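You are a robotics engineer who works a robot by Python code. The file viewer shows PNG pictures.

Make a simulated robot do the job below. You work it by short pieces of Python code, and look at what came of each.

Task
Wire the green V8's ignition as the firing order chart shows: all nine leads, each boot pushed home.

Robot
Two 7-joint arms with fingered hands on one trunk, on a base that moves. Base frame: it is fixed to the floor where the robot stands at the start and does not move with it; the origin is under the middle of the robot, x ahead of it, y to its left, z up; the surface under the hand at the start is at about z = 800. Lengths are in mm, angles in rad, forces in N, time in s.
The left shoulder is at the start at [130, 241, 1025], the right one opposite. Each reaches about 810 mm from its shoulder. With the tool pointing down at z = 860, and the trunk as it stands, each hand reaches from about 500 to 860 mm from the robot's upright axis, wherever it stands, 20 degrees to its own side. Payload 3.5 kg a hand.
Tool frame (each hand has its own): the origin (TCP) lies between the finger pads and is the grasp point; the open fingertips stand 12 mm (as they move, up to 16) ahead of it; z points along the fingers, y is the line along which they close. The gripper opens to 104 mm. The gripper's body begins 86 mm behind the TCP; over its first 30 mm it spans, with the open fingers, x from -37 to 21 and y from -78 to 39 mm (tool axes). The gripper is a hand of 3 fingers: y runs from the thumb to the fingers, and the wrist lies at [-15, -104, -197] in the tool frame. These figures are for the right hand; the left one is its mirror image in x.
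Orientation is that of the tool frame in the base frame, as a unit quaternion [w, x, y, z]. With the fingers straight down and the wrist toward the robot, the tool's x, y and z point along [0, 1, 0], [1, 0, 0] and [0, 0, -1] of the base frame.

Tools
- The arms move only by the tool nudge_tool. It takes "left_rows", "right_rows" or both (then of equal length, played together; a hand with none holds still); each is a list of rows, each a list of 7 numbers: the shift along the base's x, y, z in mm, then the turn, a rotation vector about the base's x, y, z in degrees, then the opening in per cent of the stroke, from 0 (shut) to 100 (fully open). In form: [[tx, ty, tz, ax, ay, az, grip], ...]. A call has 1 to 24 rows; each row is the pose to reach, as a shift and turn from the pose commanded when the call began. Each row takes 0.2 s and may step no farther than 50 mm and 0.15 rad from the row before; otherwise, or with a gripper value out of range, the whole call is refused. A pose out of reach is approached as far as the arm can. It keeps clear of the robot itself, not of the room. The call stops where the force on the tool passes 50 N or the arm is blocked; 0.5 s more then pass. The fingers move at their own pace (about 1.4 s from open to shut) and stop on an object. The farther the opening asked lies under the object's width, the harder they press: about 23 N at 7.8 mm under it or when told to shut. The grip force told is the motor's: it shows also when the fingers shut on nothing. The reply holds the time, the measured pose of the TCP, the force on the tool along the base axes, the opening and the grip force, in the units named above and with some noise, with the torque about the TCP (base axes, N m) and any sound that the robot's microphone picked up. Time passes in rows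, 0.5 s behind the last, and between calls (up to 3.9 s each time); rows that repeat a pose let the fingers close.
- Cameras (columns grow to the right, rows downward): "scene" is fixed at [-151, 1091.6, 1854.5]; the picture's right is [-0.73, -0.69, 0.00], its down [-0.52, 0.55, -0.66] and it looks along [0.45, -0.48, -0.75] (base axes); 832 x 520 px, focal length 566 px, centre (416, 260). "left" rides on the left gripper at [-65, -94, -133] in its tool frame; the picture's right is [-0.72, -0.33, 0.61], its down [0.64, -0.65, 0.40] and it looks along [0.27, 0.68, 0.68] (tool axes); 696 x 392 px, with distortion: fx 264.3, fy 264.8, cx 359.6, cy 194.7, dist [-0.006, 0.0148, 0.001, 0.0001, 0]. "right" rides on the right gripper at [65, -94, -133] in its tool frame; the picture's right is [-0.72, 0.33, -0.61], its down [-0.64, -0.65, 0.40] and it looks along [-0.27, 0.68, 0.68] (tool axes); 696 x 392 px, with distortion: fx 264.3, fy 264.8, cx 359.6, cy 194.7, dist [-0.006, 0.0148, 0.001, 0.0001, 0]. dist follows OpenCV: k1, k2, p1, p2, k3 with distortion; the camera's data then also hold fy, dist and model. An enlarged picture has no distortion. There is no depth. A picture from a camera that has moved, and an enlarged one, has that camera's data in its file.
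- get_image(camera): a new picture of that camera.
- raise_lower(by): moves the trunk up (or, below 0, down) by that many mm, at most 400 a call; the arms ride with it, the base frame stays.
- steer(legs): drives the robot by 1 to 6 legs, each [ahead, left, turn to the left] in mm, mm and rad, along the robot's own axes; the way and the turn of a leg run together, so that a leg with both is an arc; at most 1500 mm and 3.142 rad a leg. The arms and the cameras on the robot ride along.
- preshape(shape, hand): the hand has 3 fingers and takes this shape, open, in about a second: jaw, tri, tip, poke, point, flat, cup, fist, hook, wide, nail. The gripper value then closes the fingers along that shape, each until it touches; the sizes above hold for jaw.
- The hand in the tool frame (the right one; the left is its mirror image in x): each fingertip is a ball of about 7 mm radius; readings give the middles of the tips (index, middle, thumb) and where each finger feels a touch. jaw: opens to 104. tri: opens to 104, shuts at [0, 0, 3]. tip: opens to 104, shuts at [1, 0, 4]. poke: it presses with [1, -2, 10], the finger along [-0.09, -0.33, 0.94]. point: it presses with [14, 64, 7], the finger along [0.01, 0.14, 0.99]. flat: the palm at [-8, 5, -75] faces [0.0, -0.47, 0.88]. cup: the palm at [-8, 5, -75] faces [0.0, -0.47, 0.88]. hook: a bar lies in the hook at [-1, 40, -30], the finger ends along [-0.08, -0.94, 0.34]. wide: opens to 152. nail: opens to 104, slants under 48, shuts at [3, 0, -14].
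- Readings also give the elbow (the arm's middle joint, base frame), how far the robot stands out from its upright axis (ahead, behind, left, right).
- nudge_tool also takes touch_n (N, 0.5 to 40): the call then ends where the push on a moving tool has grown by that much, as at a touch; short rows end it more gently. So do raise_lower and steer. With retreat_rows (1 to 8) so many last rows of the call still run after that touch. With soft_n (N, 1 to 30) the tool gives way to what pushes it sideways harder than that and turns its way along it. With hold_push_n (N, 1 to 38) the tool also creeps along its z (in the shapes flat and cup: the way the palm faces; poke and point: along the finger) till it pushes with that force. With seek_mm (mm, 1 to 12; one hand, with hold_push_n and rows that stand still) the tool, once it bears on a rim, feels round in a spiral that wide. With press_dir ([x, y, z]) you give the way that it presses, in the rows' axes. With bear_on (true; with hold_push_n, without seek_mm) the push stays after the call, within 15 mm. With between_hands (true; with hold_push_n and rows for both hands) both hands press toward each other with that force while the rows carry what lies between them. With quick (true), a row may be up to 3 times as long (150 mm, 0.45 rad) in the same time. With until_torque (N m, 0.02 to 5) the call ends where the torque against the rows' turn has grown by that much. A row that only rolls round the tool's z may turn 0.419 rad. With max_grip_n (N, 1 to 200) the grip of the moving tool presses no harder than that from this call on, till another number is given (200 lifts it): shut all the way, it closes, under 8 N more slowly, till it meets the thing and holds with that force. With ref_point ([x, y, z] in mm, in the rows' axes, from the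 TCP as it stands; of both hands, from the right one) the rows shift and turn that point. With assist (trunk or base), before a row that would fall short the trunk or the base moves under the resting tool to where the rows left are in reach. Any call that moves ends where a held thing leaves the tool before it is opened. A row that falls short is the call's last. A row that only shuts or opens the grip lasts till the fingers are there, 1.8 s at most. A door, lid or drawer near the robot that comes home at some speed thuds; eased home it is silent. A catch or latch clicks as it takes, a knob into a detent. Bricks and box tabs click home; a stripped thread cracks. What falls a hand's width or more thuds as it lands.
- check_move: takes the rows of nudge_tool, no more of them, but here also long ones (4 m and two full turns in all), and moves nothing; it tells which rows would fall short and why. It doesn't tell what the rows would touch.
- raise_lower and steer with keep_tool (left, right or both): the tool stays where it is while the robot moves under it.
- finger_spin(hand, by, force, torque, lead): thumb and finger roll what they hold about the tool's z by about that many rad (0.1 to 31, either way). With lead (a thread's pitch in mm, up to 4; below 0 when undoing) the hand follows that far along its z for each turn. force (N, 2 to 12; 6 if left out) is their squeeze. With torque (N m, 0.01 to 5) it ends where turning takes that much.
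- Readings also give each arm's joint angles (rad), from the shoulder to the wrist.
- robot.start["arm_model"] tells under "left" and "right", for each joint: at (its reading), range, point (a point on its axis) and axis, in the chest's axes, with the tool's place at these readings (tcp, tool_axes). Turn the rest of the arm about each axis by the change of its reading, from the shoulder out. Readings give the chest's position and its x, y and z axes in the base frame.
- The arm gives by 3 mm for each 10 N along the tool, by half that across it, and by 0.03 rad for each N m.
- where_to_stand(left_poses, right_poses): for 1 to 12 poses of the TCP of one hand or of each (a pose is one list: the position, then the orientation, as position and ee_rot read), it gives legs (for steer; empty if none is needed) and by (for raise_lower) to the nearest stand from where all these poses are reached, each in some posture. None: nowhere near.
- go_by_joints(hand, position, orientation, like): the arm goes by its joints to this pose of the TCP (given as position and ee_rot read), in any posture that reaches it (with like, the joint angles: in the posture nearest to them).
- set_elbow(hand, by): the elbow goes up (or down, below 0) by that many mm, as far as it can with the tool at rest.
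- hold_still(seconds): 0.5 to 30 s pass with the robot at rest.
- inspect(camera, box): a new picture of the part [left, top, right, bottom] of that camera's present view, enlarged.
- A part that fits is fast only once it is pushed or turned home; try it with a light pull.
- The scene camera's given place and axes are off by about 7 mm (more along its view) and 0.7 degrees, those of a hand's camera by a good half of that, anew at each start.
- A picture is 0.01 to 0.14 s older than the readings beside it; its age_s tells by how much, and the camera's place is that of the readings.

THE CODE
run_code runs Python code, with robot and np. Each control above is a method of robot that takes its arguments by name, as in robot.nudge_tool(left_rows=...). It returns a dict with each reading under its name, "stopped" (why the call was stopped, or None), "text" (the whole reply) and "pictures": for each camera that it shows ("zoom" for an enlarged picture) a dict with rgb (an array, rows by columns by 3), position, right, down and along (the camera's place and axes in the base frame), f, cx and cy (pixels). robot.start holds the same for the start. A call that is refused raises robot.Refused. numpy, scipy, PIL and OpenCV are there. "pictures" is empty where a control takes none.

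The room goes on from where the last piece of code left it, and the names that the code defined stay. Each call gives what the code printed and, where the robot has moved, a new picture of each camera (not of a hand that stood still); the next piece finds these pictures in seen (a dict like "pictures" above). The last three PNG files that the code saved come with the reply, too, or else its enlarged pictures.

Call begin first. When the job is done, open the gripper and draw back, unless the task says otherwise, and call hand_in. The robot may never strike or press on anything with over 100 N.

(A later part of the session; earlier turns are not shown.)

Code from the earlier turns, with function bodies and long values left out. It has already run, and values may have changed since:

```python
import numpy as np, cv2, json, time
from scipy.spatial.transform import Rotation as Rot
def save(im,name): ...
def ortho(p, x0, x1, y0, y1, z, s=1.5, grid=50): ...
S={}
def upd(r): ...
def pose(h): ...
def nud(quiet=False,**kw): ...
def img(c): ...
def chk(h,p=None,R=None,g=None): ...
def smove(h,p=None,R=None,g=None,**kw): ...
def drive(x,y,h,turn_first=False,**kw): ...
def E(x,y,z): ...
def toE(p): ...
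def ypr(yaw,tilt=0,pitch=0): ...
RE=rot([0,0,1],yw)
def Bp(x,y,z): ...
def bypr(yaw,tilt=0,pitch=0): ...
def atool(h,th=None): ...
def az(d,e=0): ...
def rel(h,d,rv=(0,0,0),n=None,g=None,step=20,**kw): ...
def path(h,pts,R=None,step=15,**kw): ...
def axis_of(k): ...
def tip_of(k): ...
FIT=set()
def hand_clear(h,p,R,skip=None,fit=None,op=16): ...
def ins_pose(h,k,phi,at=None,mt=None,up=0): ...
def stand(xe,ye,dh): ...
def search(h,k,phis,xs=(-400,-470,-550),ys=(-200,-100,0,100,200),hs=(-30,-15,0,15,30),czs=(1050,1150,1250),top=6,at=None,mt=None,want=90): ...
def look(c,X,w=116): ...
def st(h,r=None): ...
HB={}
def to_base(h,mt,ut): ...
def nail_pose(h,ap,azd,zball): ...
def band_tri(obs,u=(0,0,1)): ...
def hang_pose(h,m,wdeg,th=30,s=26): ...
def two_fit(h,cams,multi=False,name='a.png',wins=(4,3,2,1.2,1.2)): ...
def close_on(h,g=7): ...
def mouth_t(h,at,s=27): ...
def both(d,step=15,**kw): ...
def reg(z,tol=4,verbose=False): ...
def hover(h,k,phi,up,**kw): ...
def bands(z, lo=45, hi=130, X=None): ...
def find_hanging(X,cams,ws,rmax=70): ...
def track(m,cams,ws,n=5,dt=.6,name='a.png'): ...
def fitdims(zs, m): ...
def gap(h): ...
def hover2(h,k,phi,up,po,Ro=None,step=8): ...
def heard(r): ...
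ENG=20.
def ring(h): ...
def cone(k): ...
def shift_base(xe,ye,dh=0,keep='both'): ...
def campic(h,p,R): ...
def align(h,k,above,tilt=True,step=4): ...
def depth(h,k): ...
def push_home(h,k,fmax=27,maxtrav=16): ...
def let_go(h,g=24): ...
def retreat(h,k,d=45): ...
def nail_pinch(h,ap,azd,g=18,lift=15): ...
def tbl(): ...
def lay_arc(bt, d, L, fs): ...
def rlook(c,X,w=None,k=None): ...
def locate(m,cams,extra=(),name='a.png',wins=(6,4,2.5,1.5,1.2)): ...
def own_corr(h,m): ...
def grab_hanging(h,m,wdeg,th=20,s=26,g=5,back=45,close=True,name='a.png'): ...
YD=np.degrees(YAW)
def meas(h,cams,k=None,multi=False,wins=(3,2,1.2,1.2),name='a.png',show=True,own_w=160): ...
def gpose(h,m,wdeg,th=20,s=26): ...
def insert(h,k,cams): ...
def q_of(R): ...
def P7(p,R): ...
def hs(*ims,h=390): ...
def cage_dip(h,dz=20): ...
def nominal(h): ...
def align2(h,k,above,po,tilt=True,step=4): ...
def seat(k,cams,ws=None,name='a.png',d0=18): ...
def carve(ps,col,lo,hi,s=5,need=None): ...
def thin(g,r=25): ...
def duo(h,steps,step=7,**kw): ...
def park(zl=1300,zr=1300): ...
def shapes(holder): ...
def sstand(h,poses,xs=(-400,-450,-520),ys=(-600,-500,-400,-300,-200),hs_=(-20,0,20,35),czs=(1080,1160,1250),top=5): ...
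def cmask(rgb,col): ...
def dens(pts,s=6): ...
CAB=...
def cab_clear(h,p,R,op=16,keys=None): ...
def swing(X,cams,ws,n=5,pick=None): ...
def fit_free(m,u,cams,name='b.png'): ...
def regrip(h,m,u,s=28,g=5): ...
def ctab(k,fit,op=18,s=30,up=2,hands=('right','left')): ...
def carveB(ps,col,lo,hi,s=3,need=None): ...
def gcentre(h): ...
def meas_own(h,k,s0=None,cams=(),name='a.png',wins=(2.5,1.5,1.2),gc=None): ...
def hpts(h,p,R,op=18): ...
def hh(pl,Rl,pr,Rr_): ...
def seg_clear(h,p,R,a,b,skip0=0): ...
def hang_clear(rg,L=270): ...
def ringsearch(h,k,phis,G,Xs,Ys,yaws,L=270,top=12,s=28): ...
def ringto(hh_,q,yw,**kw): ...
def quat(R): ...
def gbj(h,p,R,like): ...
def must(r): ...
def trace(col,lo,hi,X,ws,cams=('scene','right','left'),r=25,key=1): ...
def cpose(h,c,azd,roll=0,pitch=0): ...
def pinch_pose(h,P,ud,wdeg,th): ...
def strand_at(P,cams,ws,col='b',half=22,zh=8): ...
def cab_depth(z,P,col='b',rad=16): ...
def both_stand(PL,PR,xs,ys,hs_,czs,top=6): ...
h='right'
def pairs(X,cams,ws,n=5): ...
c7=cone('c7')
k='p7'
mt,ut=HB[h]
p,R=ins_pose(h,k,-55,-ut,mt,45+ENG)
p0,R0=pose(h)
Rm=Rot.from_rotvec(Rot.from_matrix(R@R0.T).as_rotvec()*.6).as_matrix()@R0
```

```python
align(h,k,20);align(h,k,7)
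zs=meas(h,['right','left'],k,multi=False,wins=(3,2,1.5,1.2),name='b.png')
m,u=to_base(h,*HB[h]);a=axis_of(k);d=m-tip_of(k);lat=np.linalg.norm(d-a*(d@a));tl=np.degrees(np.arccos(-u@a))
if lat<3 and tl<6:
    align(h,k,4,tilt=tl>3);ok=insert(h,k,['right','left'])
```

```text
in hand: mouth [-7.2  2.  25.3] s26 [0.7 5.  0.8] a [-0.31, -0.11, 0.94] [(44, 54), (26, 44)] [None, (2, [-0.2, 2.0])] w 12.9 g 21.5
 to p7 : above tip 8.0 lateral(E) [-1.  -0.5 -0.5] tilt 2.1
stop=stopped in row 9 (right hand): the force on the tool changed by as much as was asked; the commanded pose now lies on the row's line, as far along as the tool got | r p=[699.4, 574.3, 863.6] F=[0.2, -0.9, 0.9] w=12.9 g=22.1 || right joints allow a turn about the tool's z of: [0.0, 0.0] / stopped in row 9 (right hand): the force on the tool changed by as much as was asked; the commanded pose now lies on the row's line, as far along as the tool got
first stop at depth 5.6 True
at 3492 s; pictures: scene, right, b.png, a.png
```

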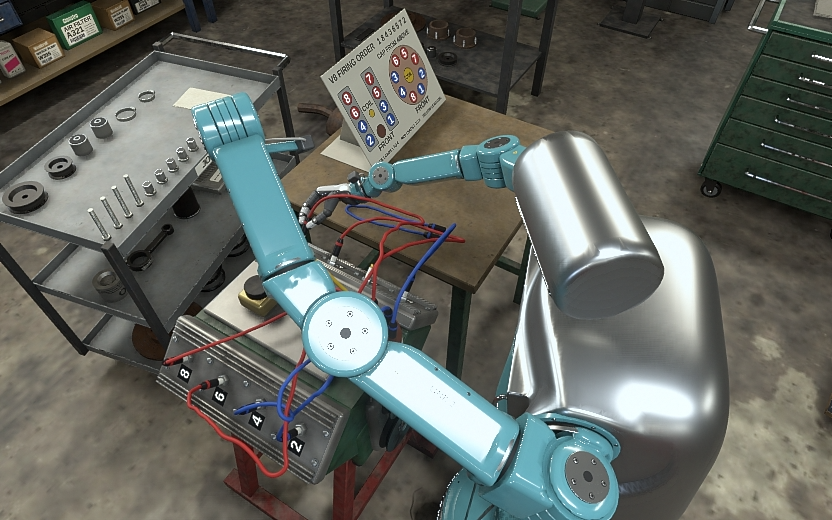

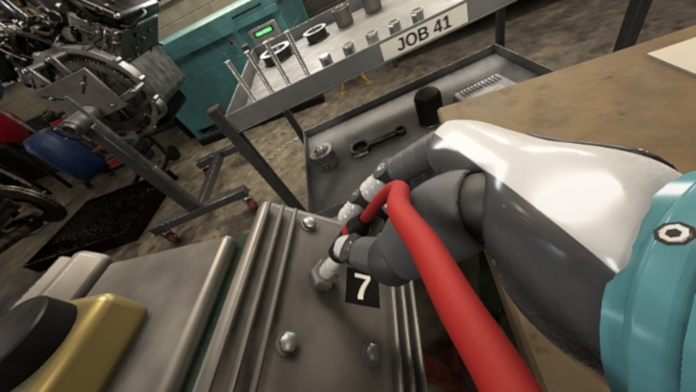

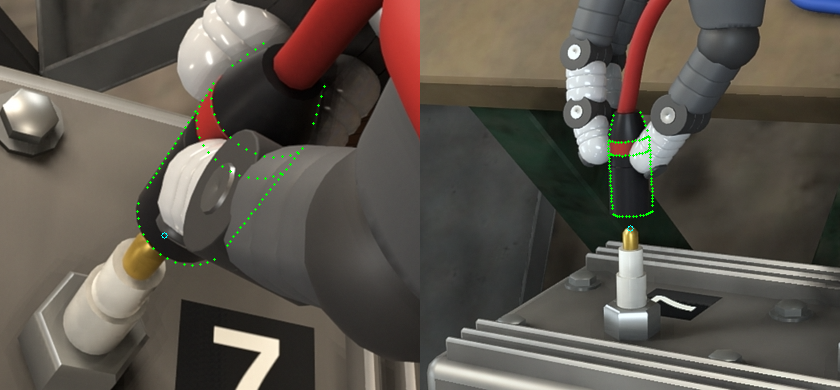

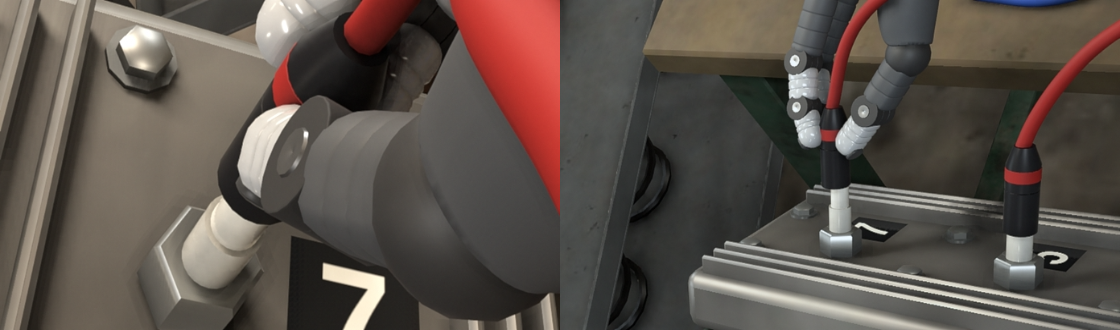

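```python
p,R=pose(h);print(chk(h,p+a*22,R)[1][:200],np.round(S['right_joint angles'],2))
if chk(h,p+a*22,R)[0]:
    HB[h]=(HB[h][0]-HB[h][1]*2.5,HB[h][1])
    ok=push_home(h,k)
    ims=[cv2.resize(look(c,tip_of(k),140)['rgb'],(560,330)) for c in ('right','left')];save(np.hstack(ims),'a.png')
```

```text
every row is in reach
right fingertips at the last pose, as now bent (base frame): [[712.0, 596.0, 851.0], [709.0, 587.0, 836.0], [689.0, 591.0, 849.0]] [ 1.   0.9 -1.2  1.1  2.1 -0.3  0.4]
  depth~8.1 F=4.2 side=1.0 w=11.7 g=22 
  depth~9.4 F=8.2 side=0.5 w=11.7 g=22 
  depth~9.9 F=11.7 side=0.5 w=11.8 g=21 
  depth~9.8 F=13.7 side=0.6 w=11.8 g=22 
  depth~15.2 F=8.9 side=3.1 w=11.7 g=22 
  depth~16.0 F=13.6 side=4.6 w=11.8 g=22 
  depth~16.6 F=13.9 side=5.1 w=11.8 g=22 
  depth~17.6 F=16.9 side=4.4 w=11.9 g=22 
  depth~21.7 F=13.5 side=3.7 w=11.8 g=22 ['heard: snap']
  depth~22.0 F=16.1 side=2.2 w=11.9 g=22 
  snapped True F after easing [0.9, -7.0, 6.0]
at 3501 s; pictures: scene, right, a.png
```

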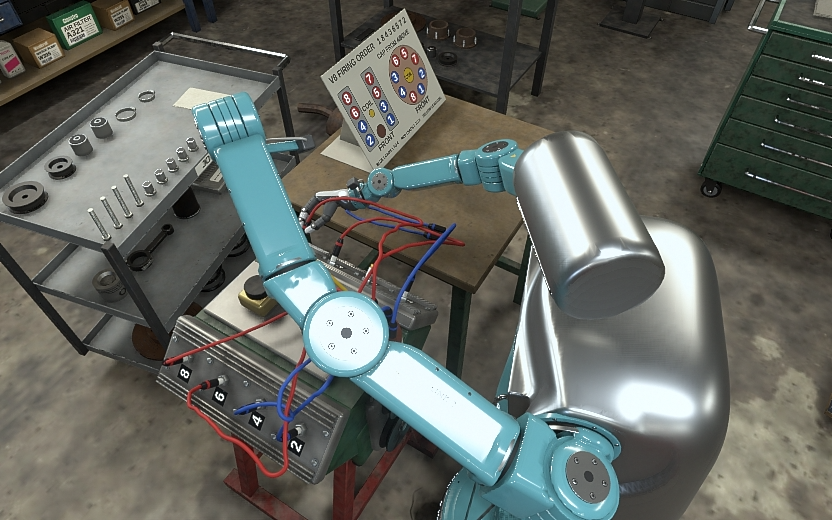

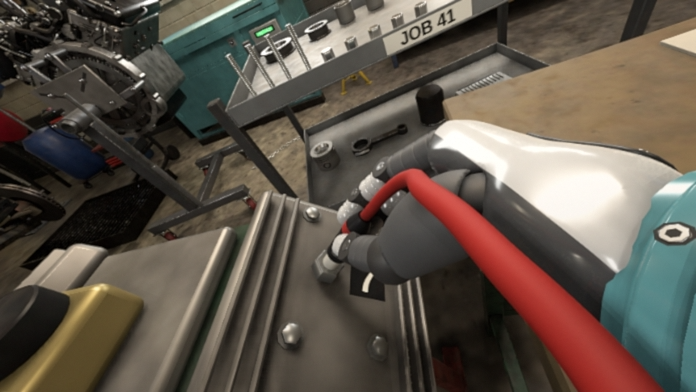

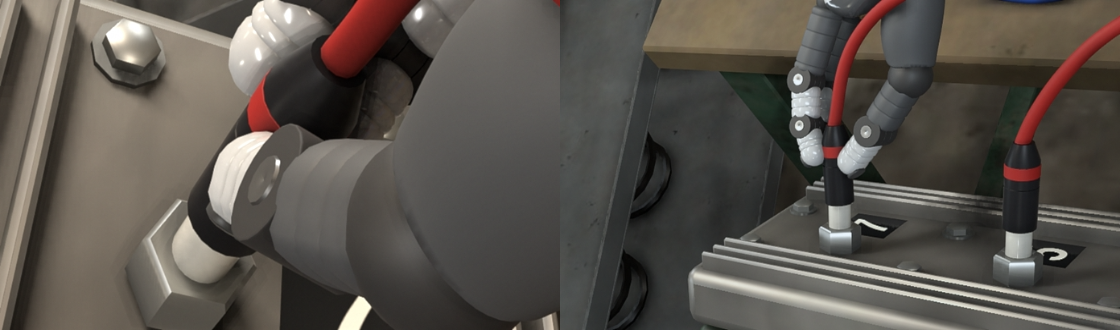

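```python
rel(h,-a*2.5,step=1.3,quiet=True)
let_go(h,26);FIT.add('p7')
p,R=pose(h)
must(path(h,[p-R[:,2]*22-R[:,0]*4,p-R[:,2]*70-R[:,0]*18,p-R[:,2]*130-R[:,0]*35],step=8,touch_n=3,quiet=True))
print(toE(pose(h)[0]),S['right_contact_force'])
m2,u2=seat(k,['right','left'])
```

```text
[ 308.1 -339.4  887.5] [0.7, -0.3, 0.6]
p7 depth 19.2 lateral [-1.4  0.7  0.7] tilt 1.7 [(77, 85), (39, 81)]
at 3509 s; pictures: scene, right, a.png
```

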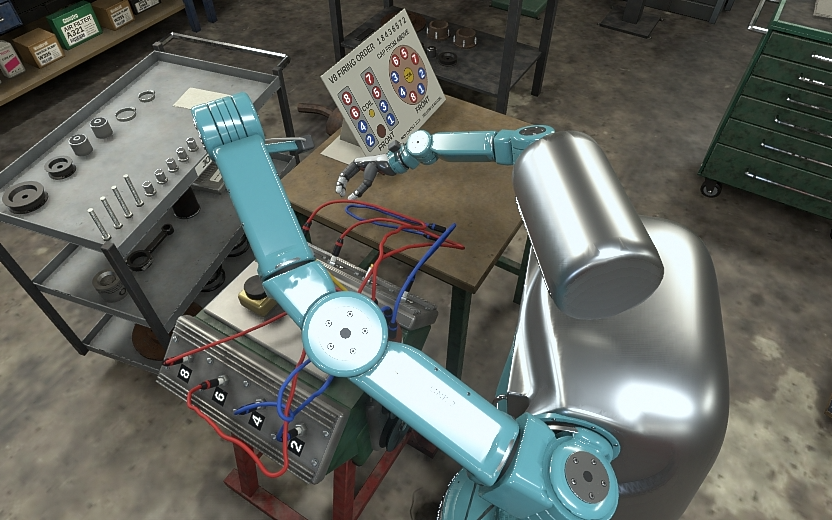

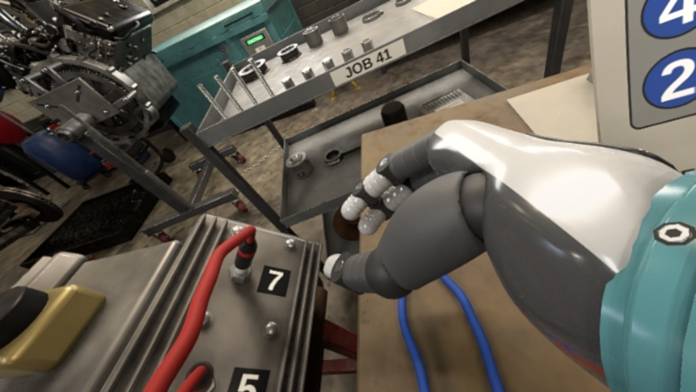

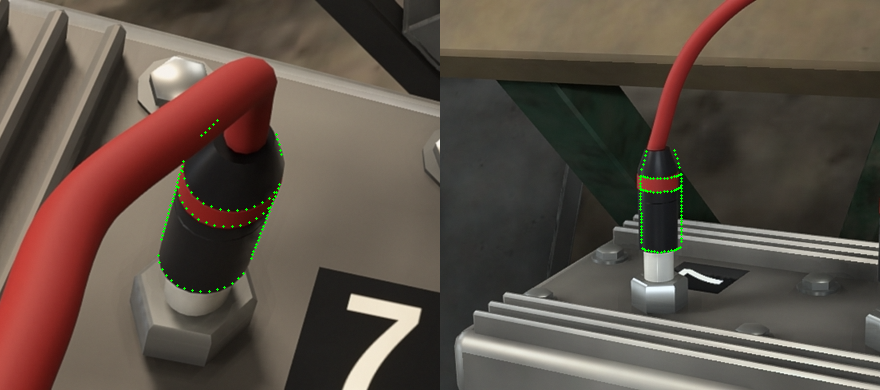

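```python
must(path(h,[E(280,-350,980),E(230,-350,1090)],step=15,touch_n=3,quiet=True))
for q,y in (((120,-330,1200),40),((150,-350,1180),40),((180,-350,1150),30)):
    if chk(h,E(*q),ypr(y))[0]: must(smove(h,E(*q),ypr(y),step=20,astep=5,quiet=True));break
must(smove('left',E(60,130,1270),ypr(-45),step=25,quiet=True))
print(np.round(S['right_joint angles'],2),toE(pose(h)[0]))
ps=trace('r',(-80,-380,860),(380,-30,1200),(140,-200,980),(260,560,330),r=30,key=0)
save(hs(*[p['rgb'] for p in ps],h=330),'a.png')
```

```text
[ 1.4  1.3 -0.4  1.8  1.6 -1.8  0.1] [ 120.4 -332.4 1198.3]
[[341, -257, 880, 39], [328, -263, 894, 64], [323, -248, 903, 59], [311, -251, 918, 64], [303, -269, 918, 74], [293, -246, 937, 45], [282, -275, 929, 64], [269, -243, 957, 28], [258, -285, 933, 80], [242, -220, 862, 36], [238, -233, 879, 113], [236, -286, 869, 60], [230, -290, 939, 62], [227, -254, 890, 62], [220, -234, 906, 74], [210, -290, 887, 65], [206, -260, 911, 81], [205, -295, 940, 51], [203, -233, 928, 32], [187, -287, 952, 59], [187, -286, 910, 89], [182, -258, 981, 42], [174, -58, 889, 8], [171, -275, 927, 54], [170, -277, 965, 30], [164, -50, 909, 24], [161, -290, 950, 107], [161, -294, 916, 60], [160, -88, 1118, 10], [153, -41, 934, 55], [145, -288, 933, 112], [142, -98, 1030, 9], [139, -34, 958, 22], [132, -282, 956, 73], [129, -302, 920, 47], [127, -296, 947, 69], [123, -134, 1060, 10], [113, -157, 1054, 53], [111, -297, 933, 134], [111, -273, 862, 22], [101, -145, 1072, 51], [98, -287, 952, 100], [95, -308, 915, 61], [88, -219, 918, 83], [84, -302, 939, 108], [83, -127, 1097, 43], [80, -235, 977, 9], [77, -189, 951, 62], [76, -215, 991, 29], [75, -231, 993, 57], [72, -254, 981, 64], [72, -178, 1014, 63], [68, -307, 927, 119], [67, -209, 1019, 159], [65, -282, 957, 177], [63, -160, 1035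, 145], [62, -141, 1025, 42], [60, -118, 1120, 29], [59, -48, 964, 10], [59, -181, 1064, 35], [54, -147, 1060, 71], [51, -62, 994, 5], [49, -290, 941, 121], [48, -44, 956, 85], [46, -40, 988, 105], [45, -113, 1042, 176], [44, -80, 1009, 158], [41, -68, 966, 15], [41, -158, 1087, 49], [41, -36, 1022, 29], [37, -63, 936, 18], [36, -71, 1040, 210], [32, -53, 1024, 191], [32, -90, 1063, 160], [30, -131, 1036, 67], [30, -166, 1077, 41], [25, -140, 1105, 76], [21, -157, 1028, 64], [21, -287, 944, 40], [19, -42, 995, 50], [18, -107, 1069, 26], [14, -179, 1017, 44], [5, -198, 1014, 48], [-2, -219, 1003, 56], [-3, -293, 930, 62], [-22, -248, 984, 15], [-26, -295, 935, 74], [-34, -264, 968, 51]]
at 3524 s; pictures: scene, right, left, a.png
```

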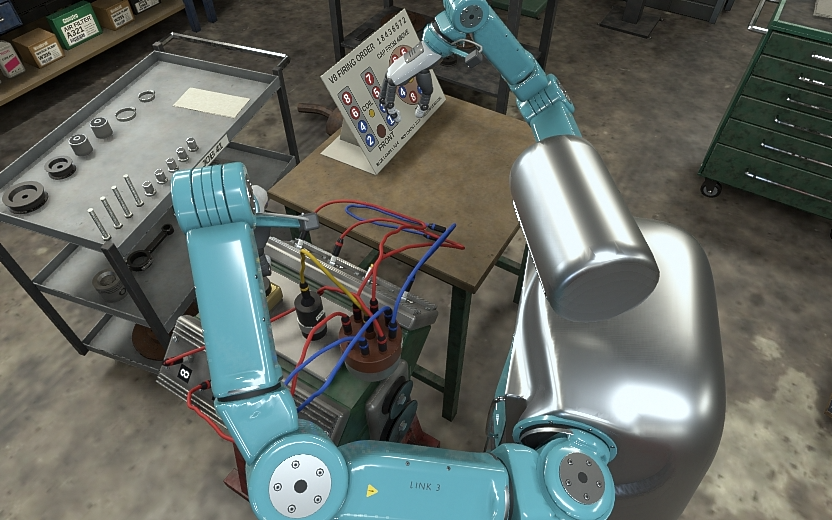

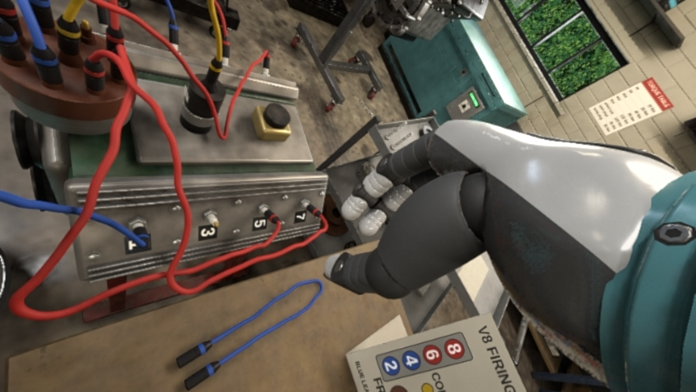

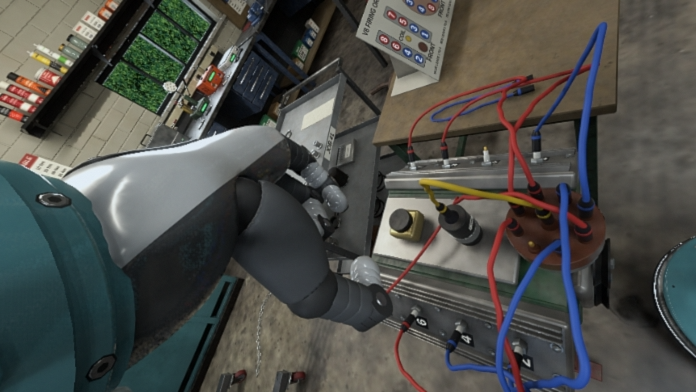

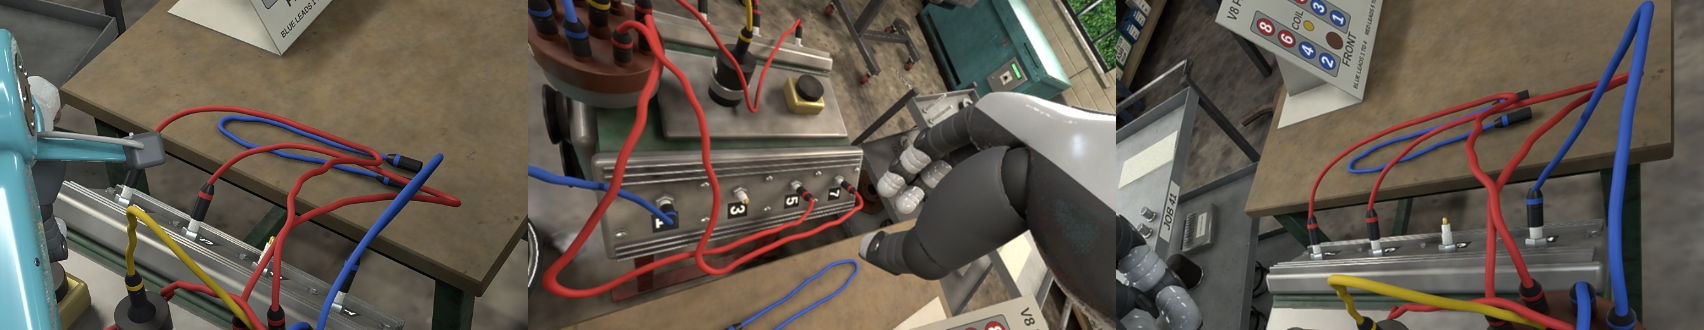

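```python
CAB['7']=dens([(16,-40,1000),(28,-55,1025),(40,-90,1052),(54,-147,1050),(67,-209,1015),(72,-254,981),(70,-285,958),(98,-291,952),(161,-292,950),(230,-290,939),(282,-275,929),(323,-255,900),(344,-232,868)])
CAB['5']=dens([(40,-16,1000),(41,-36,1022),(38,-71,1040),(34,-113,1042),(21,-157,1028),(5,-198,1014),(-22,-248,984),(-36,-275,955),(-26,-295,936),(49,-292,941),(111,-297,933),(145,-288,933),(171,-275,927),(206,-260,911),(238,-236,879),(244,-232,868)])
z=look('right',np.array([620,385,803.]),330);save(ortho(z,450,780,270,500,803,s=2.4,grid=50),'a.png')
for azd in (35,50,65):
    pn,Rn=nail_pose('right',np.array([714,428])+az(azd)[:2]*14,azd,807);print(azd,cab_clear('right',pn,Rn,20)[:2],hand_clear('right',pn+[0,0,30],Rn,None))
pn,Rn=nail_pose('right',[723,439],50,800)
o=sstand('right',[(pn,Rn),(pn+[0,0,150],Rn)],xs=(-400,),ys=(-400,-300,-200,-100),hs_=(-10,5,20),czs=(1060,1130,1190),top=6)
```

```text
35 (20, '7') (11.5, 'table')
50 (48, '7') (11.5, 'table')
65 (69, '7') (11.5, 'table')
(0.8, -400, -400, 20, 1130, [1.3, 0.4, -1.0, 0.9, 0.9, -0.9, 0.1], (125.2, 'table'))
(0.79, -400, -300, 20, 1130, [1.1, 0.7, -0.9, 1.1, 1.0, -0.9, -0.0], (125.2, 'table'))
(0.79, -400, -200, 20, 1130, [1.0, 0.8, -0.8, 1.1, 1.2, -0.9, -0.3], (125.2, 'table'))
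(0.76, -400, -200, 20, 1190, [1.0, 0.7, -0.7, 0.8, 1.2, -0.8, -0.5], (125.2, 'table'))
(0.76, -400, -100, 20, 1130, [1.0, 0.9, -0.6, 1.0, 1.4, -1.0, -0.6], (125.2, 'table'))
(0.73, -400, -300, 20, 1190, [1.1, 0.5, -0.8, 0.8, 1.1, -0.8, -0.3], (125.2, 'table'))
at 3524 s; pictures: a.png
```

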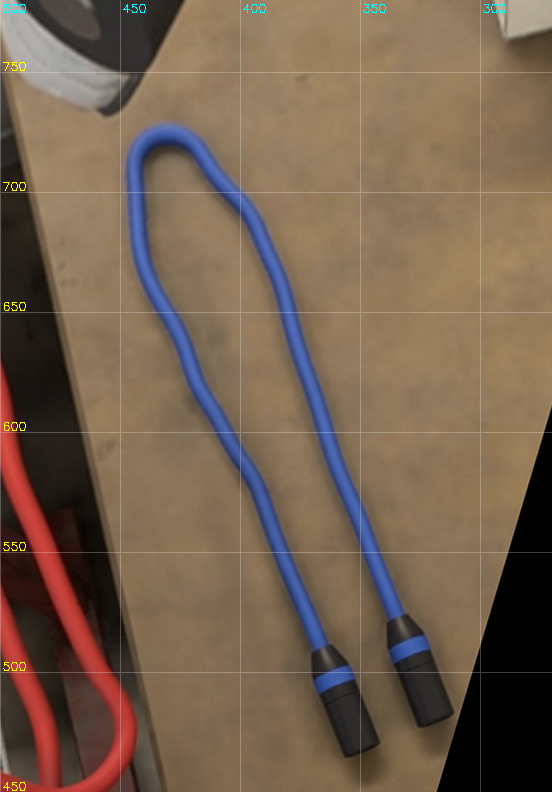

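```python
must(smove('left',Bp(450,260,1330),bypr(-20),step=30,quiet=True))
must(smove('right',E(110,-260,1200),ypr(35),step=25,quiet=True))
drive(*stand(-402,-270,18))
shapes('right')
r=upd(robot.raise_lower(by=-60));print(S['chest position'],toE(pose('right')[0]),toE(pose('left')[0]))
h='right';azd=44
pn,Rn=nail_pose(h,[721.5,440],azd,807)
must(smove(h,pn+[0,0,240],Rn,g=18,step=25,quiet=True))
must(smove(h,pn+[0,0,60],Rn,step=15,touch_n=3,quiet=True))
print(chk(h,pn+[0,0,-8],Rn)[1][:60])
X=np.array([715,432,803.])
zs=[look('scene',X,60),look('right',X,170)]
save(hs(ortho(zs[1],660,760,380,480,803,s=4,grid=20),ortho(zs[0],660,760,380,480,803,s=4,grid=20)),'a.png')
```

```text
stop=None | l p=[237.8, 821.8, 1330.4] F=[-0.5, 0.2, -0.2] w=42.0 g=0.0 | r p=[520.1, 302.7, 1199.5] F=[0.1, -1.5, 0.7] w=26.5 g=0.0
base [-19.2, 367.5, 0.536]
[39.2, 403.9, 1130.8] [ 107.1 -453.3 1141.4] [ -55.7  115.1 1271.9]
every row is in reach
right fingertips at the last pose, as
at 3545 s; pictures: scene, right, left, a.png
```

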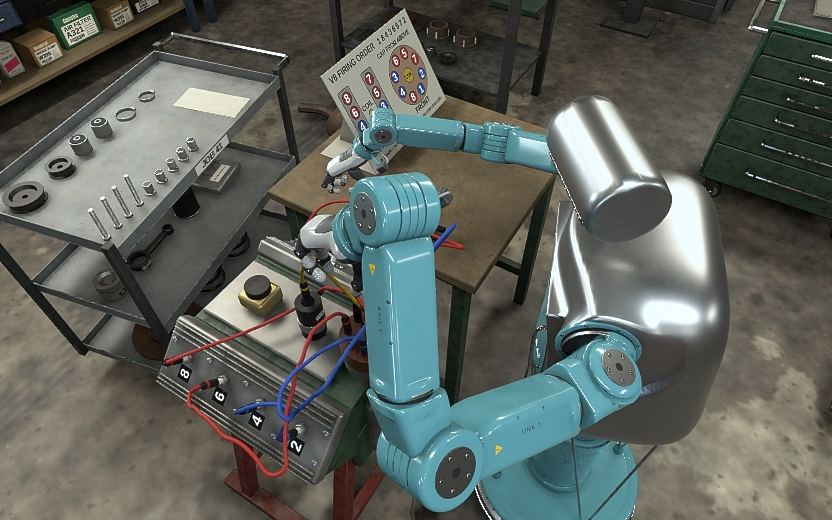

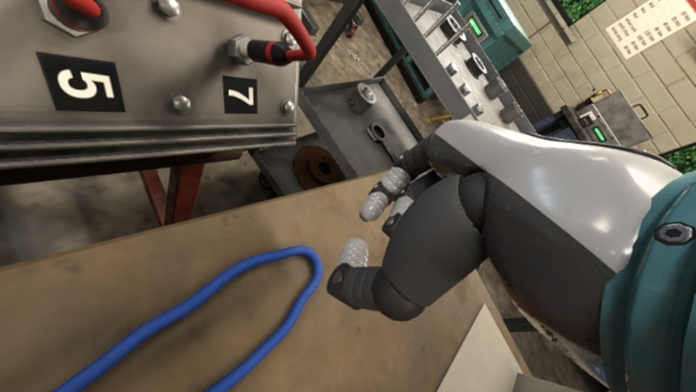

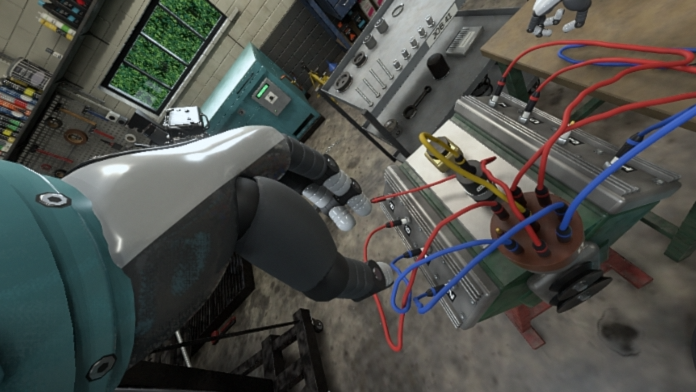

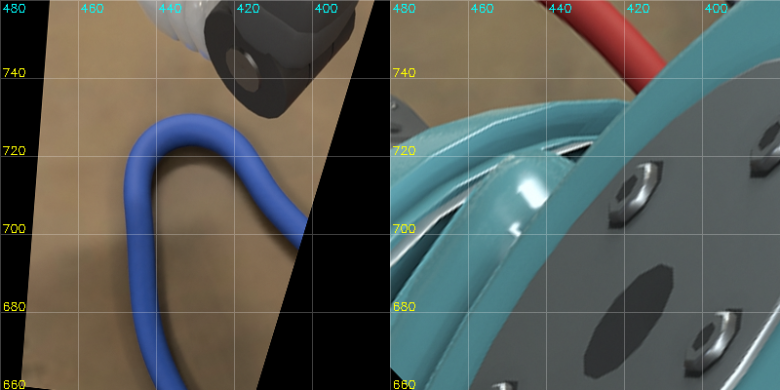

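```python
z=nail_pinch(h,[722.5,440],azd,g=16);print(S['right_grip_width']);save(z['rgb'],'a.png')
```

```text
stop=stopped in row 5 (right hand): the force on the tool changed by as much as was asked; the commanded pose now lies on the row's line, as far along as the tool got | r p=[726.0, 439.7, 794.0] F=[-0.4, -0.7, 1.7] w=17.4 g=0.1 || right joints allow a turn about the tool's z of: [1.745, -0.698] / stopped in row 5 (right hand): the force on the tool changed by as much as was asked; the commanded pose now lies on the row's line, as far along as the tool got
 tips [[3.1, 15.8, -14.2], [-8.6, -3.3, -47.6], [1.7, -16.6, -15.7]] touch [[6.9, 11.7, -6.3], None, None]
stop=None | r p=[725.9, 440.2, 794.3] F=[0.7, 0.3, 2.4] w=1.8 g=6.4 || right joints allow a turn about the tool's z of: [1.571, -0.698]
stop=None | r p=[724.1, 439.0, 808.3] F=[-0.3, -0.4, 0.4] w=1.1 g=6.1 || right joints allow a turn about the tool's z of: [1.745, -0.698]
 tips [[4.7, 6.5, -13.0], [-9.1, -1.3, -59.1], [3.3, -11.0, -14.0]] touch None
1.1
at 3553 s; pictures: scene, right, a.png
```

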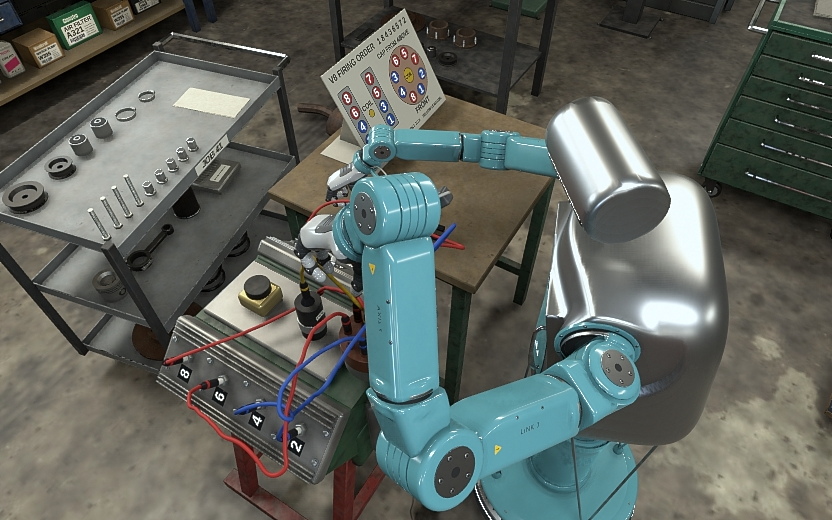

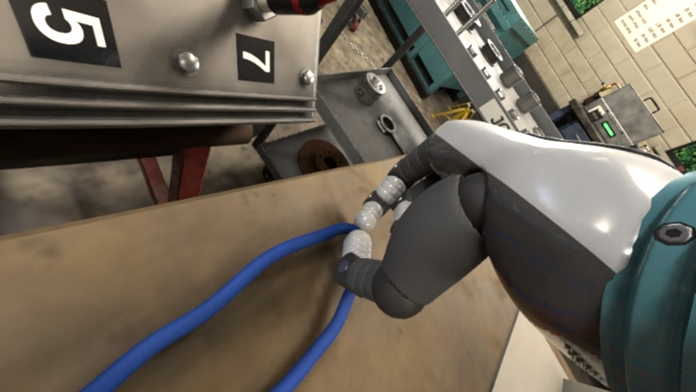

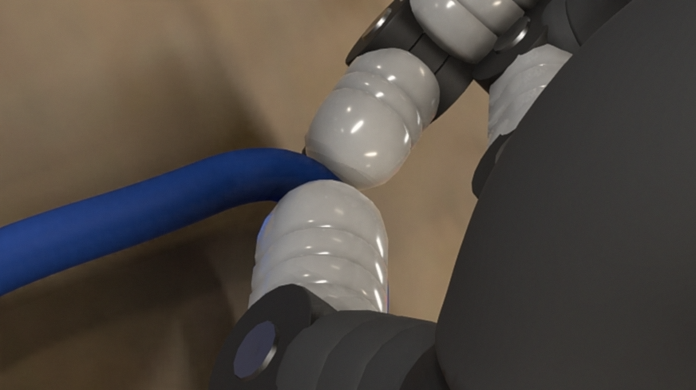

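```python
must(path(h,[E(325,-385,865),E(290,-402,925),E(230,-425,990),E(160,-450,1030),E(100,-470,1035)],R=ypr(18),step=9,touch_n=3,quiet=True));print(S['right_grip_width'])
must(smove('left',E(-130,40,1270),None,step=25,quiet=True))
must(shift_base(-580,-330,3,keep='right'));print(S['right_grip_width'],toE(pose('left')[0]))
save(hs(look('scene',E(100,-450,920),130)['rgb'],img('right')['rgb']),'a.png')
```

```text
0.9
stop=None | l p=[115.1, 572.2, 1268.3] F=[-0.5, 0.0, 0.4] w=36.6 g=0.0 | r p=[516.6, 280.1, 1032.6] F=[-0.6, 0.2, -0.8] w=0.9 g=5.7
base E [-581.8 -326.4] 2.6
0.9 [-229.2 -100.6 1268.3]
at 3577 s; pictures: scene, right, left, a.png
```

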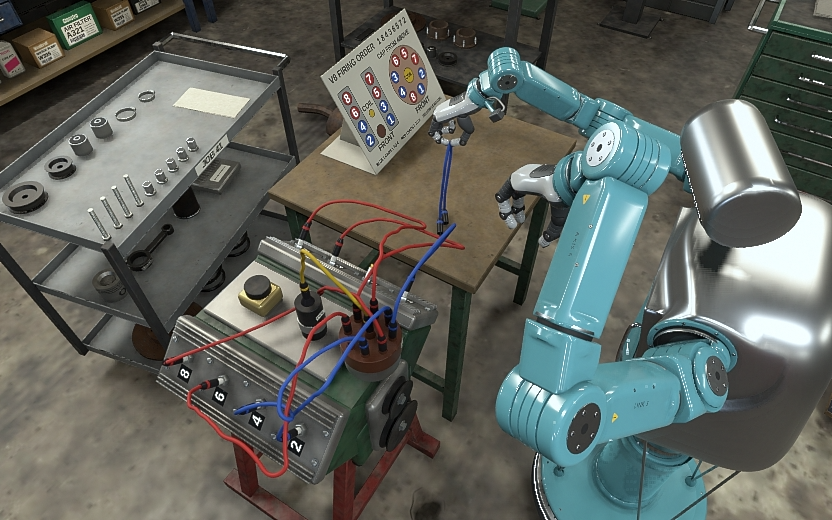

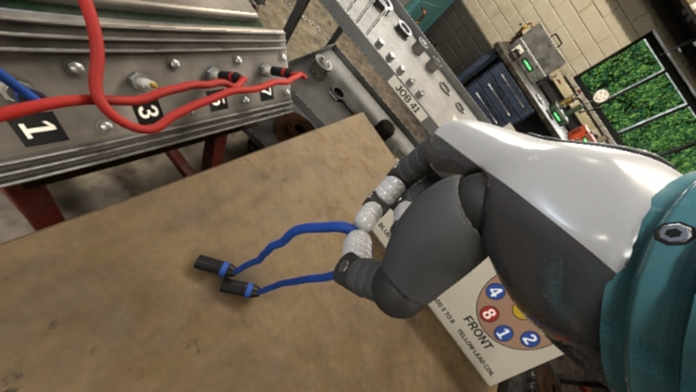

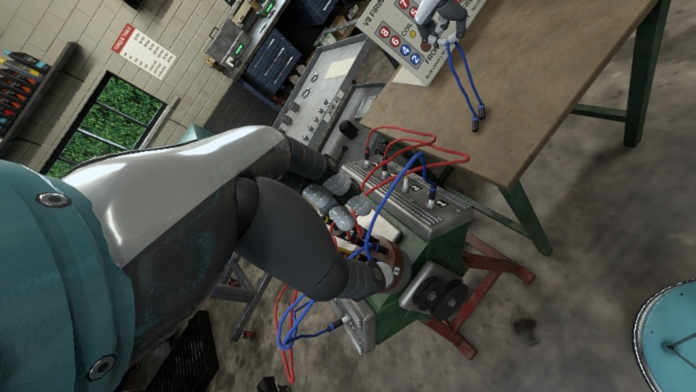

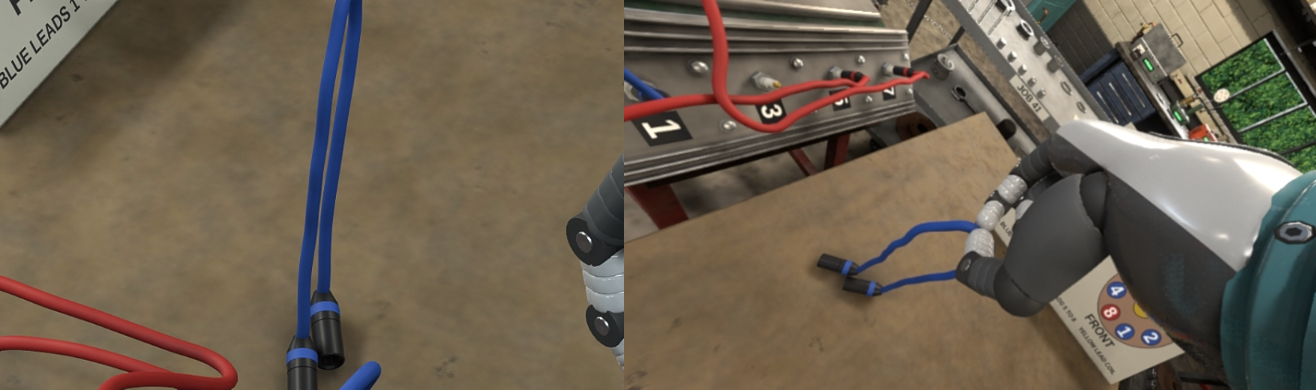

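```python
must(path(h,[E(115,-478,1066),E(135,-485,1068)],R=ypr(8),step=8,quiet=True))
upd(robot.hold_still(seconds=6))
pts=lay_arc(E(135,-485,0)[:2],(RE@[-1,0,0])[:2],213,[0,15,30,45,60,75,88]);print([toE(q).round().tolist() for q in pts])
must(path(h,[E(120,-485,1040)]+pts,R=ypr(0),step=9,touch_n=3,quiet=True));print(S['right_grip_width'])
must(smove('left',E(-190,-250,1120),ypr(-40),step=25,quiet=True))
X=pose(h)[0]+[0,0,10]
save(hs(img(h)['rgb'],look('left',X+RE@[90,0,0],260)['rgb'],h=330),'a.png')
```

```text
[[85.0, -485.0, 1009.0], [27.0, -485.0, 1002.0], [-28.0, -485.0, 980.0], [-75.0, -485.0, 947.0], [-111.0, -485.0, 902.0], [-136.0, -485.0, 851.0], [-145.0, -485.0, 803.0]]
0.8
at 3606 s; pictures: scene, right, left, a.png
```

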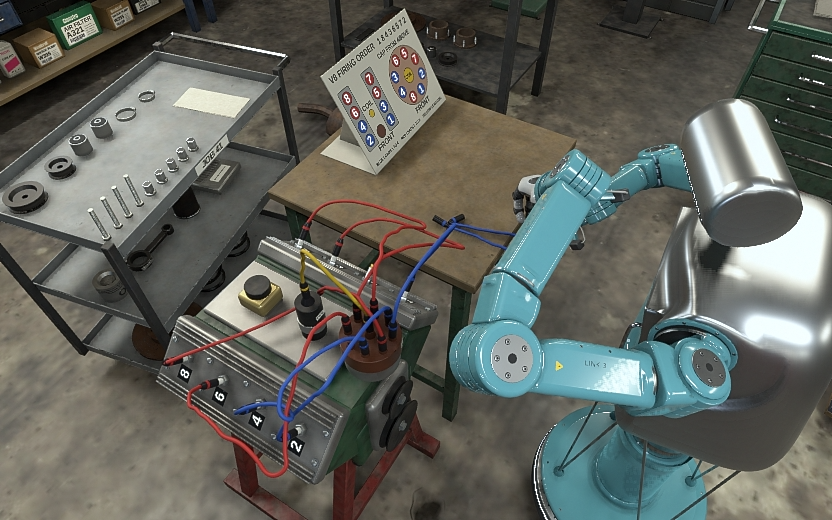

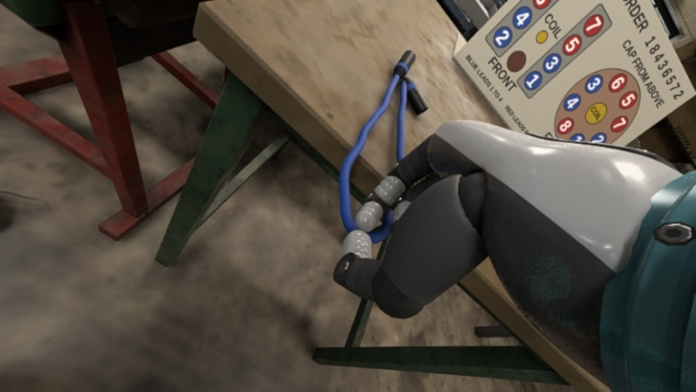

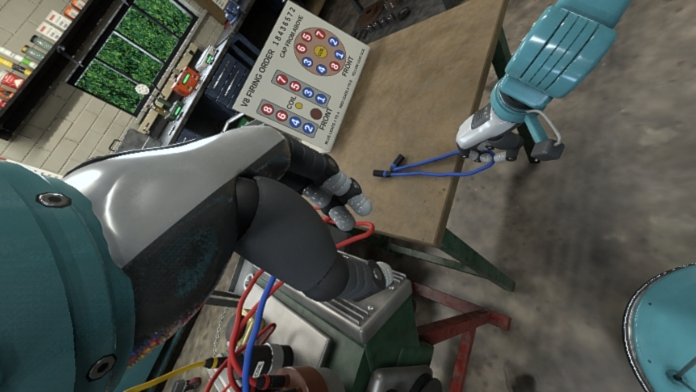

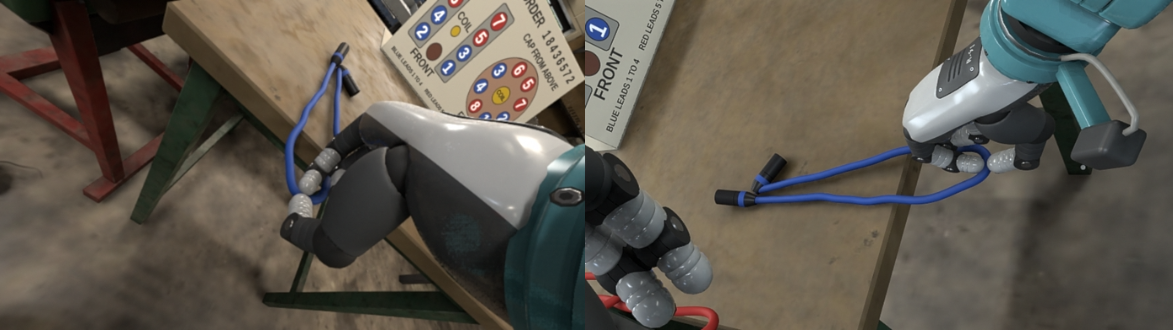

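```python
rel(h,[0,0,-7],step=4,touch_n=3,quiet=True)
p,R=pose(h);c=p+R@[2.5,-.5,-14.5];azd=YD+4
nud(quiet=True,**{h+'_rows':[[0,0,0,0,0,0,g_] for g_ in (8,16,28,28,28)]},max_grip_n=8)
p,R=cpose(h,[*(c+az(azd)*4+az(azd-90)*1)[:2],788],azd,14,4)
r=smove(h,p,R,step=3,astep=3,touch_n=3,quiet=True);st(h,r);upd(robot.hold_still(seconds=.6))
X=pose(h)[0]+[0,0,24];zs=[look(h,X,190),look('left',X,100)]
save(hs(*[z['rgb'] for z in zs],h=330),'a.png')
```

```text
tips [[1.5, 22.4, -12.9], [-8.7, -3.0, -46.9], [1.9, -22.8, -15.2]] touch None
at 3612 s; pictures: scene, right, a.png
```

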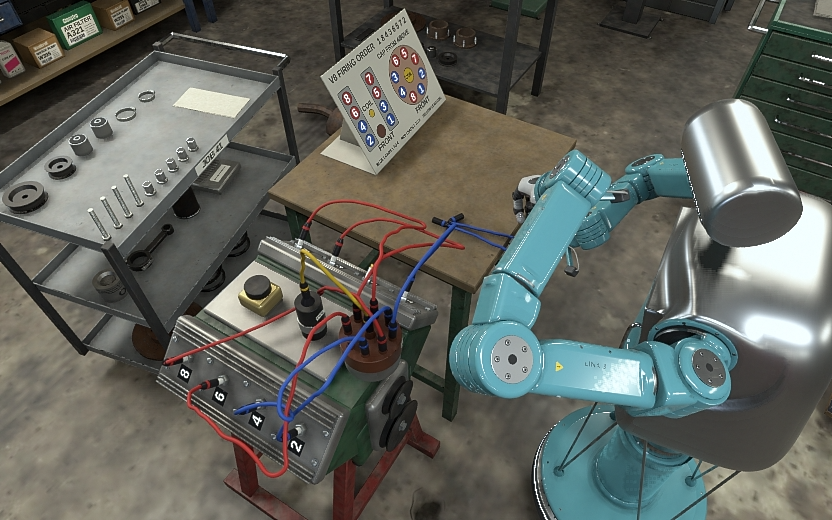

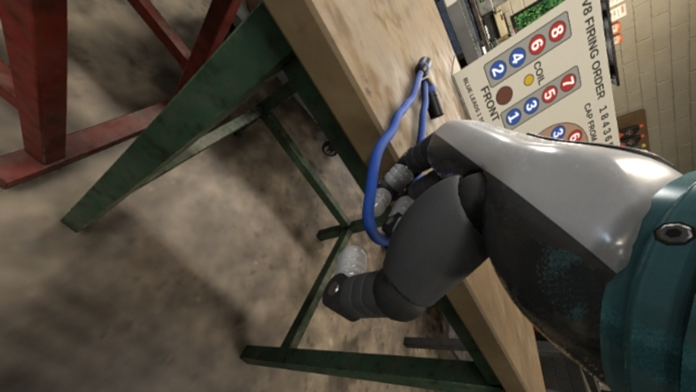

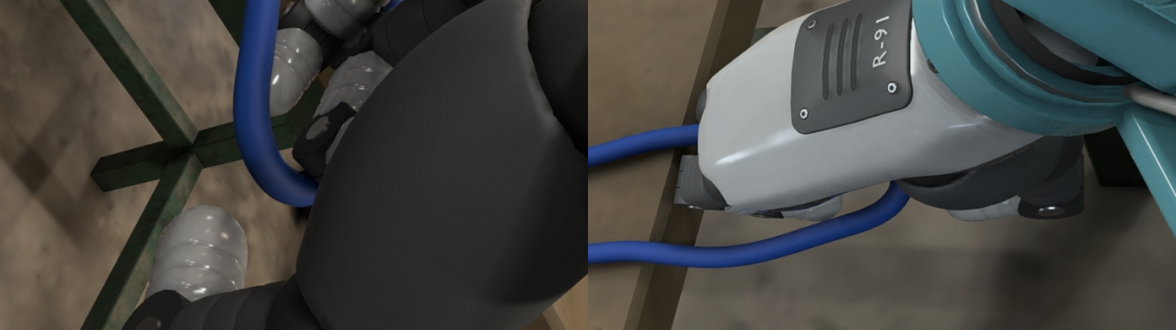

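```python
r=nud(quiet=True,**{h+'_rows':[[0,0,0,0,0,0,g_] for g_ in (22,16,10,5,0,0,0)]},max_grip_n=8);print(S['right_grip_width']);st(h,r)
r=rel(h,[0,0,35],step=6,quiet=True);print(S['right_grip_width']);X=pose(h)[0]+[0,0,22]
save(hs(look(h,X,190)['rgb'],look('left',X,100)['rgb'],h=330),'a.png')
```

```text
0.0
 tips [[3.8, 4.4, -12.5], [-8.9, -3.7, -47.1], [2.2, -5.2, -13.3]] touch None
0.0
at 3618 s; pictures: scene, right, a.png
```

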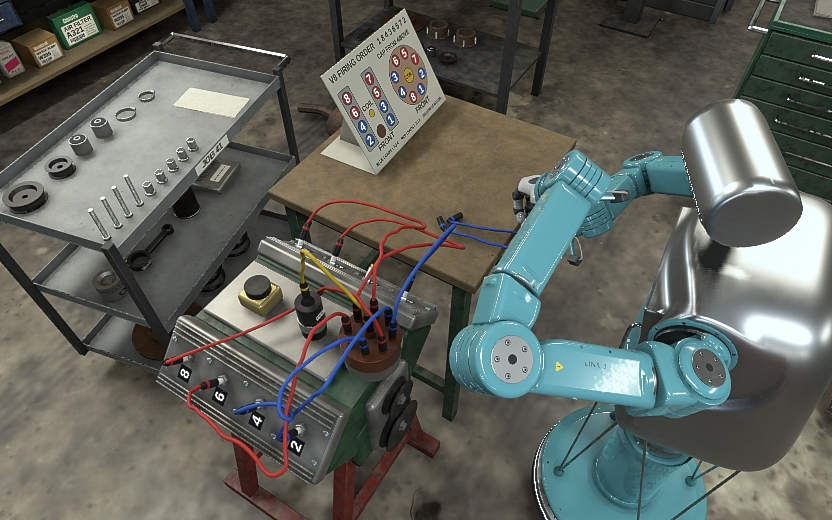

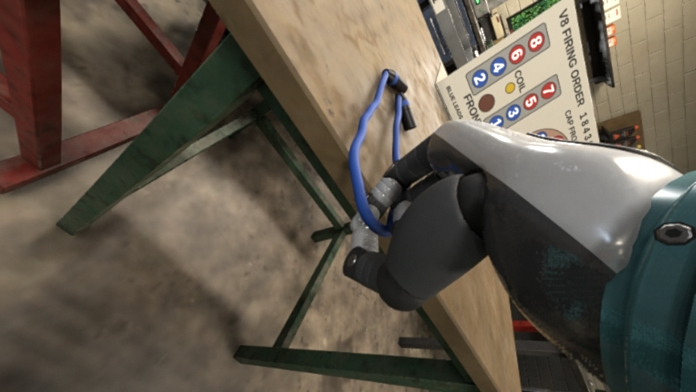

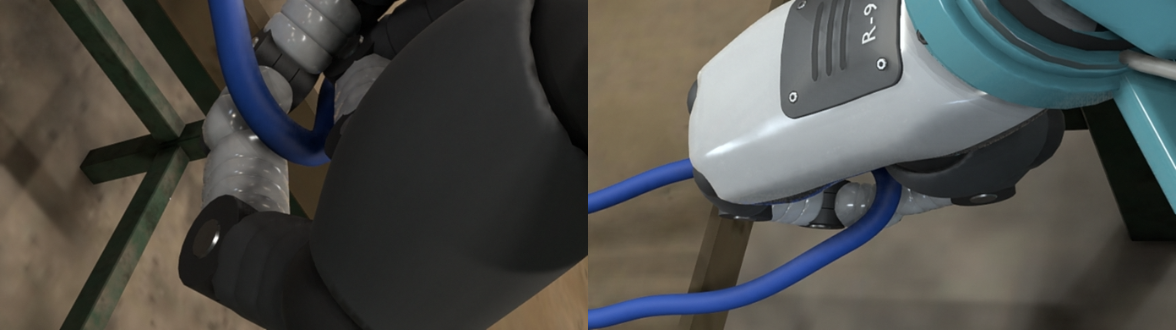

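```python
must(smove('left',Bp(440,270,1270),bypr(-10),step=25,quiet=True))
must(path(h,[E(-125,-485,880),E(-80,-485,950),E(-20,-485,1010),E(30,-485,1060),E(30,-485,1130)],R=ypr(5),step=14,quiet=True))
k='c3'
for th in (15,20,28):
  at=atool('left',np.radians(th));mt=np.array([0,1,3.])+at*29
  for phi in (-25,-32,-40,-48):
    p,R=ins_pose('left','c3',phi,at,mt,2);print(th,phi,hand_clear('left',p,R,'c3',fit=FIT,op=14),[cab_clear('left',p,R,14,[q])[:2] for q in ('2','4','6','8','y')])
print([toE(c).round().astype(int).tolist() for c in CAB['y'][::5]])
ringsearch('left','c3',(-37,),200,range(60,161,20),range(-120,-39,20),(0,30,53,80),L=265,top=10)
```

```text
15 -25 (2.1, 'cC') [(-1, '2'), (-3, '4'), (-2, '6'), (-7, '8'), (5, 'y')]
15 -32 (4.2, 'cC') [(-3, '2'), (2, '4'), (-6, '6'), (-5, '8'), (8, 'y')]
15 -40 (7.1, 'c4') [(-4, '2'), (8, '4'), (-9, '6'), (-1, '8'), (11, 'y')]
15 -48 (4.3, 'c4') [(-5, '2'), (5, '4'), (-8, '6'), (4, '8'), (14, 'y')]
20 -25 (2.7, 'cC') [(-6, '2'), (-8, '4'), (1, '6'), (-7, '8'), (6, 'y')]
20 -32 (5.1, 'cC') [(-8, '2'), (-3, '4'), (-2, '6'), (-3, '8'), (9, 'y')]
20 -40 (6.0, 'c4') [(-9, '2'), (3, '4'), (-5, '6'), (1, '8'), (12, 'y')]
20 -48 (3.2, 'c4') [(-9, '2'), (3, '4'), (-8, '6'), (6, '8'), (16, 'y')]
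28 -25 (3.7, 'cC') [(-18, '2'), (-6, '4'), (9, '6'), (-5, '8'), (8, 'y')]
28 -32 (6.3, 'c4') [(-17, '2'), (-12, '4'), (5, '6'), (-1, '8'), (11, 'y')]
28 -40 (3.2, 'c4') [(-16, '2'), (-6, '4'), (0, '6'), (5, '8'), (15, 'y')]
28 -48 (0.5, 'c4') [(-14, '2'), (0, '4'), (-4, '6'), (10, '8'), (19, 'y')]
[[0, 0, 1009], [14, 4, 1037], [27, 9, 1066], [38, 16, 1095], [51, 22, 1123], [72, 25, 1149], [99, 20, 1144], [113, 15, 1119], [124, 11, 1091], [134, 7, 1062], [143, 3, 1033]]
(51.0, -37, [140.0, -100.0, 1071.0], 80, 111, 41, 161, 54, '8')
(50.0, -37, [120.0, -100.0, 1098.0], 80, 110, 40, 135, 63, '8')
(50.0, -37, [120.0, -100.0, 1098.0], 53, 63, 40, 135, 63, '8')
(50.0, -37, [140.0, -100.0, 1071.0], 53, 60, 41, 161, 54, '8')
(48.0, -37, [100.0, -100.0, 1115.0], 80, 91, 38, 113, 49, '7')
(48.0, -37, [100.0, -100.0, 1115.0], 53, 68, 38, 113, 49, '7')
(47.0, -37, [120.0, -120.0, 1061.0], 80, 115, 37, 155, 64, '7')
(47.0, -37, [120.0, -80.0, 1121.0], 80, 106, 41, 125, 47, '8')
(47.0, -37, [100.0, -80.0, 1136.0], 80, 91, 37, 105, 53, '8')
(47.0, -37, [100.0, -80.0, 1136.0], 53, 72, 37, 105, 53, '8')
at 3630 s; pictures: scene, right, left
```

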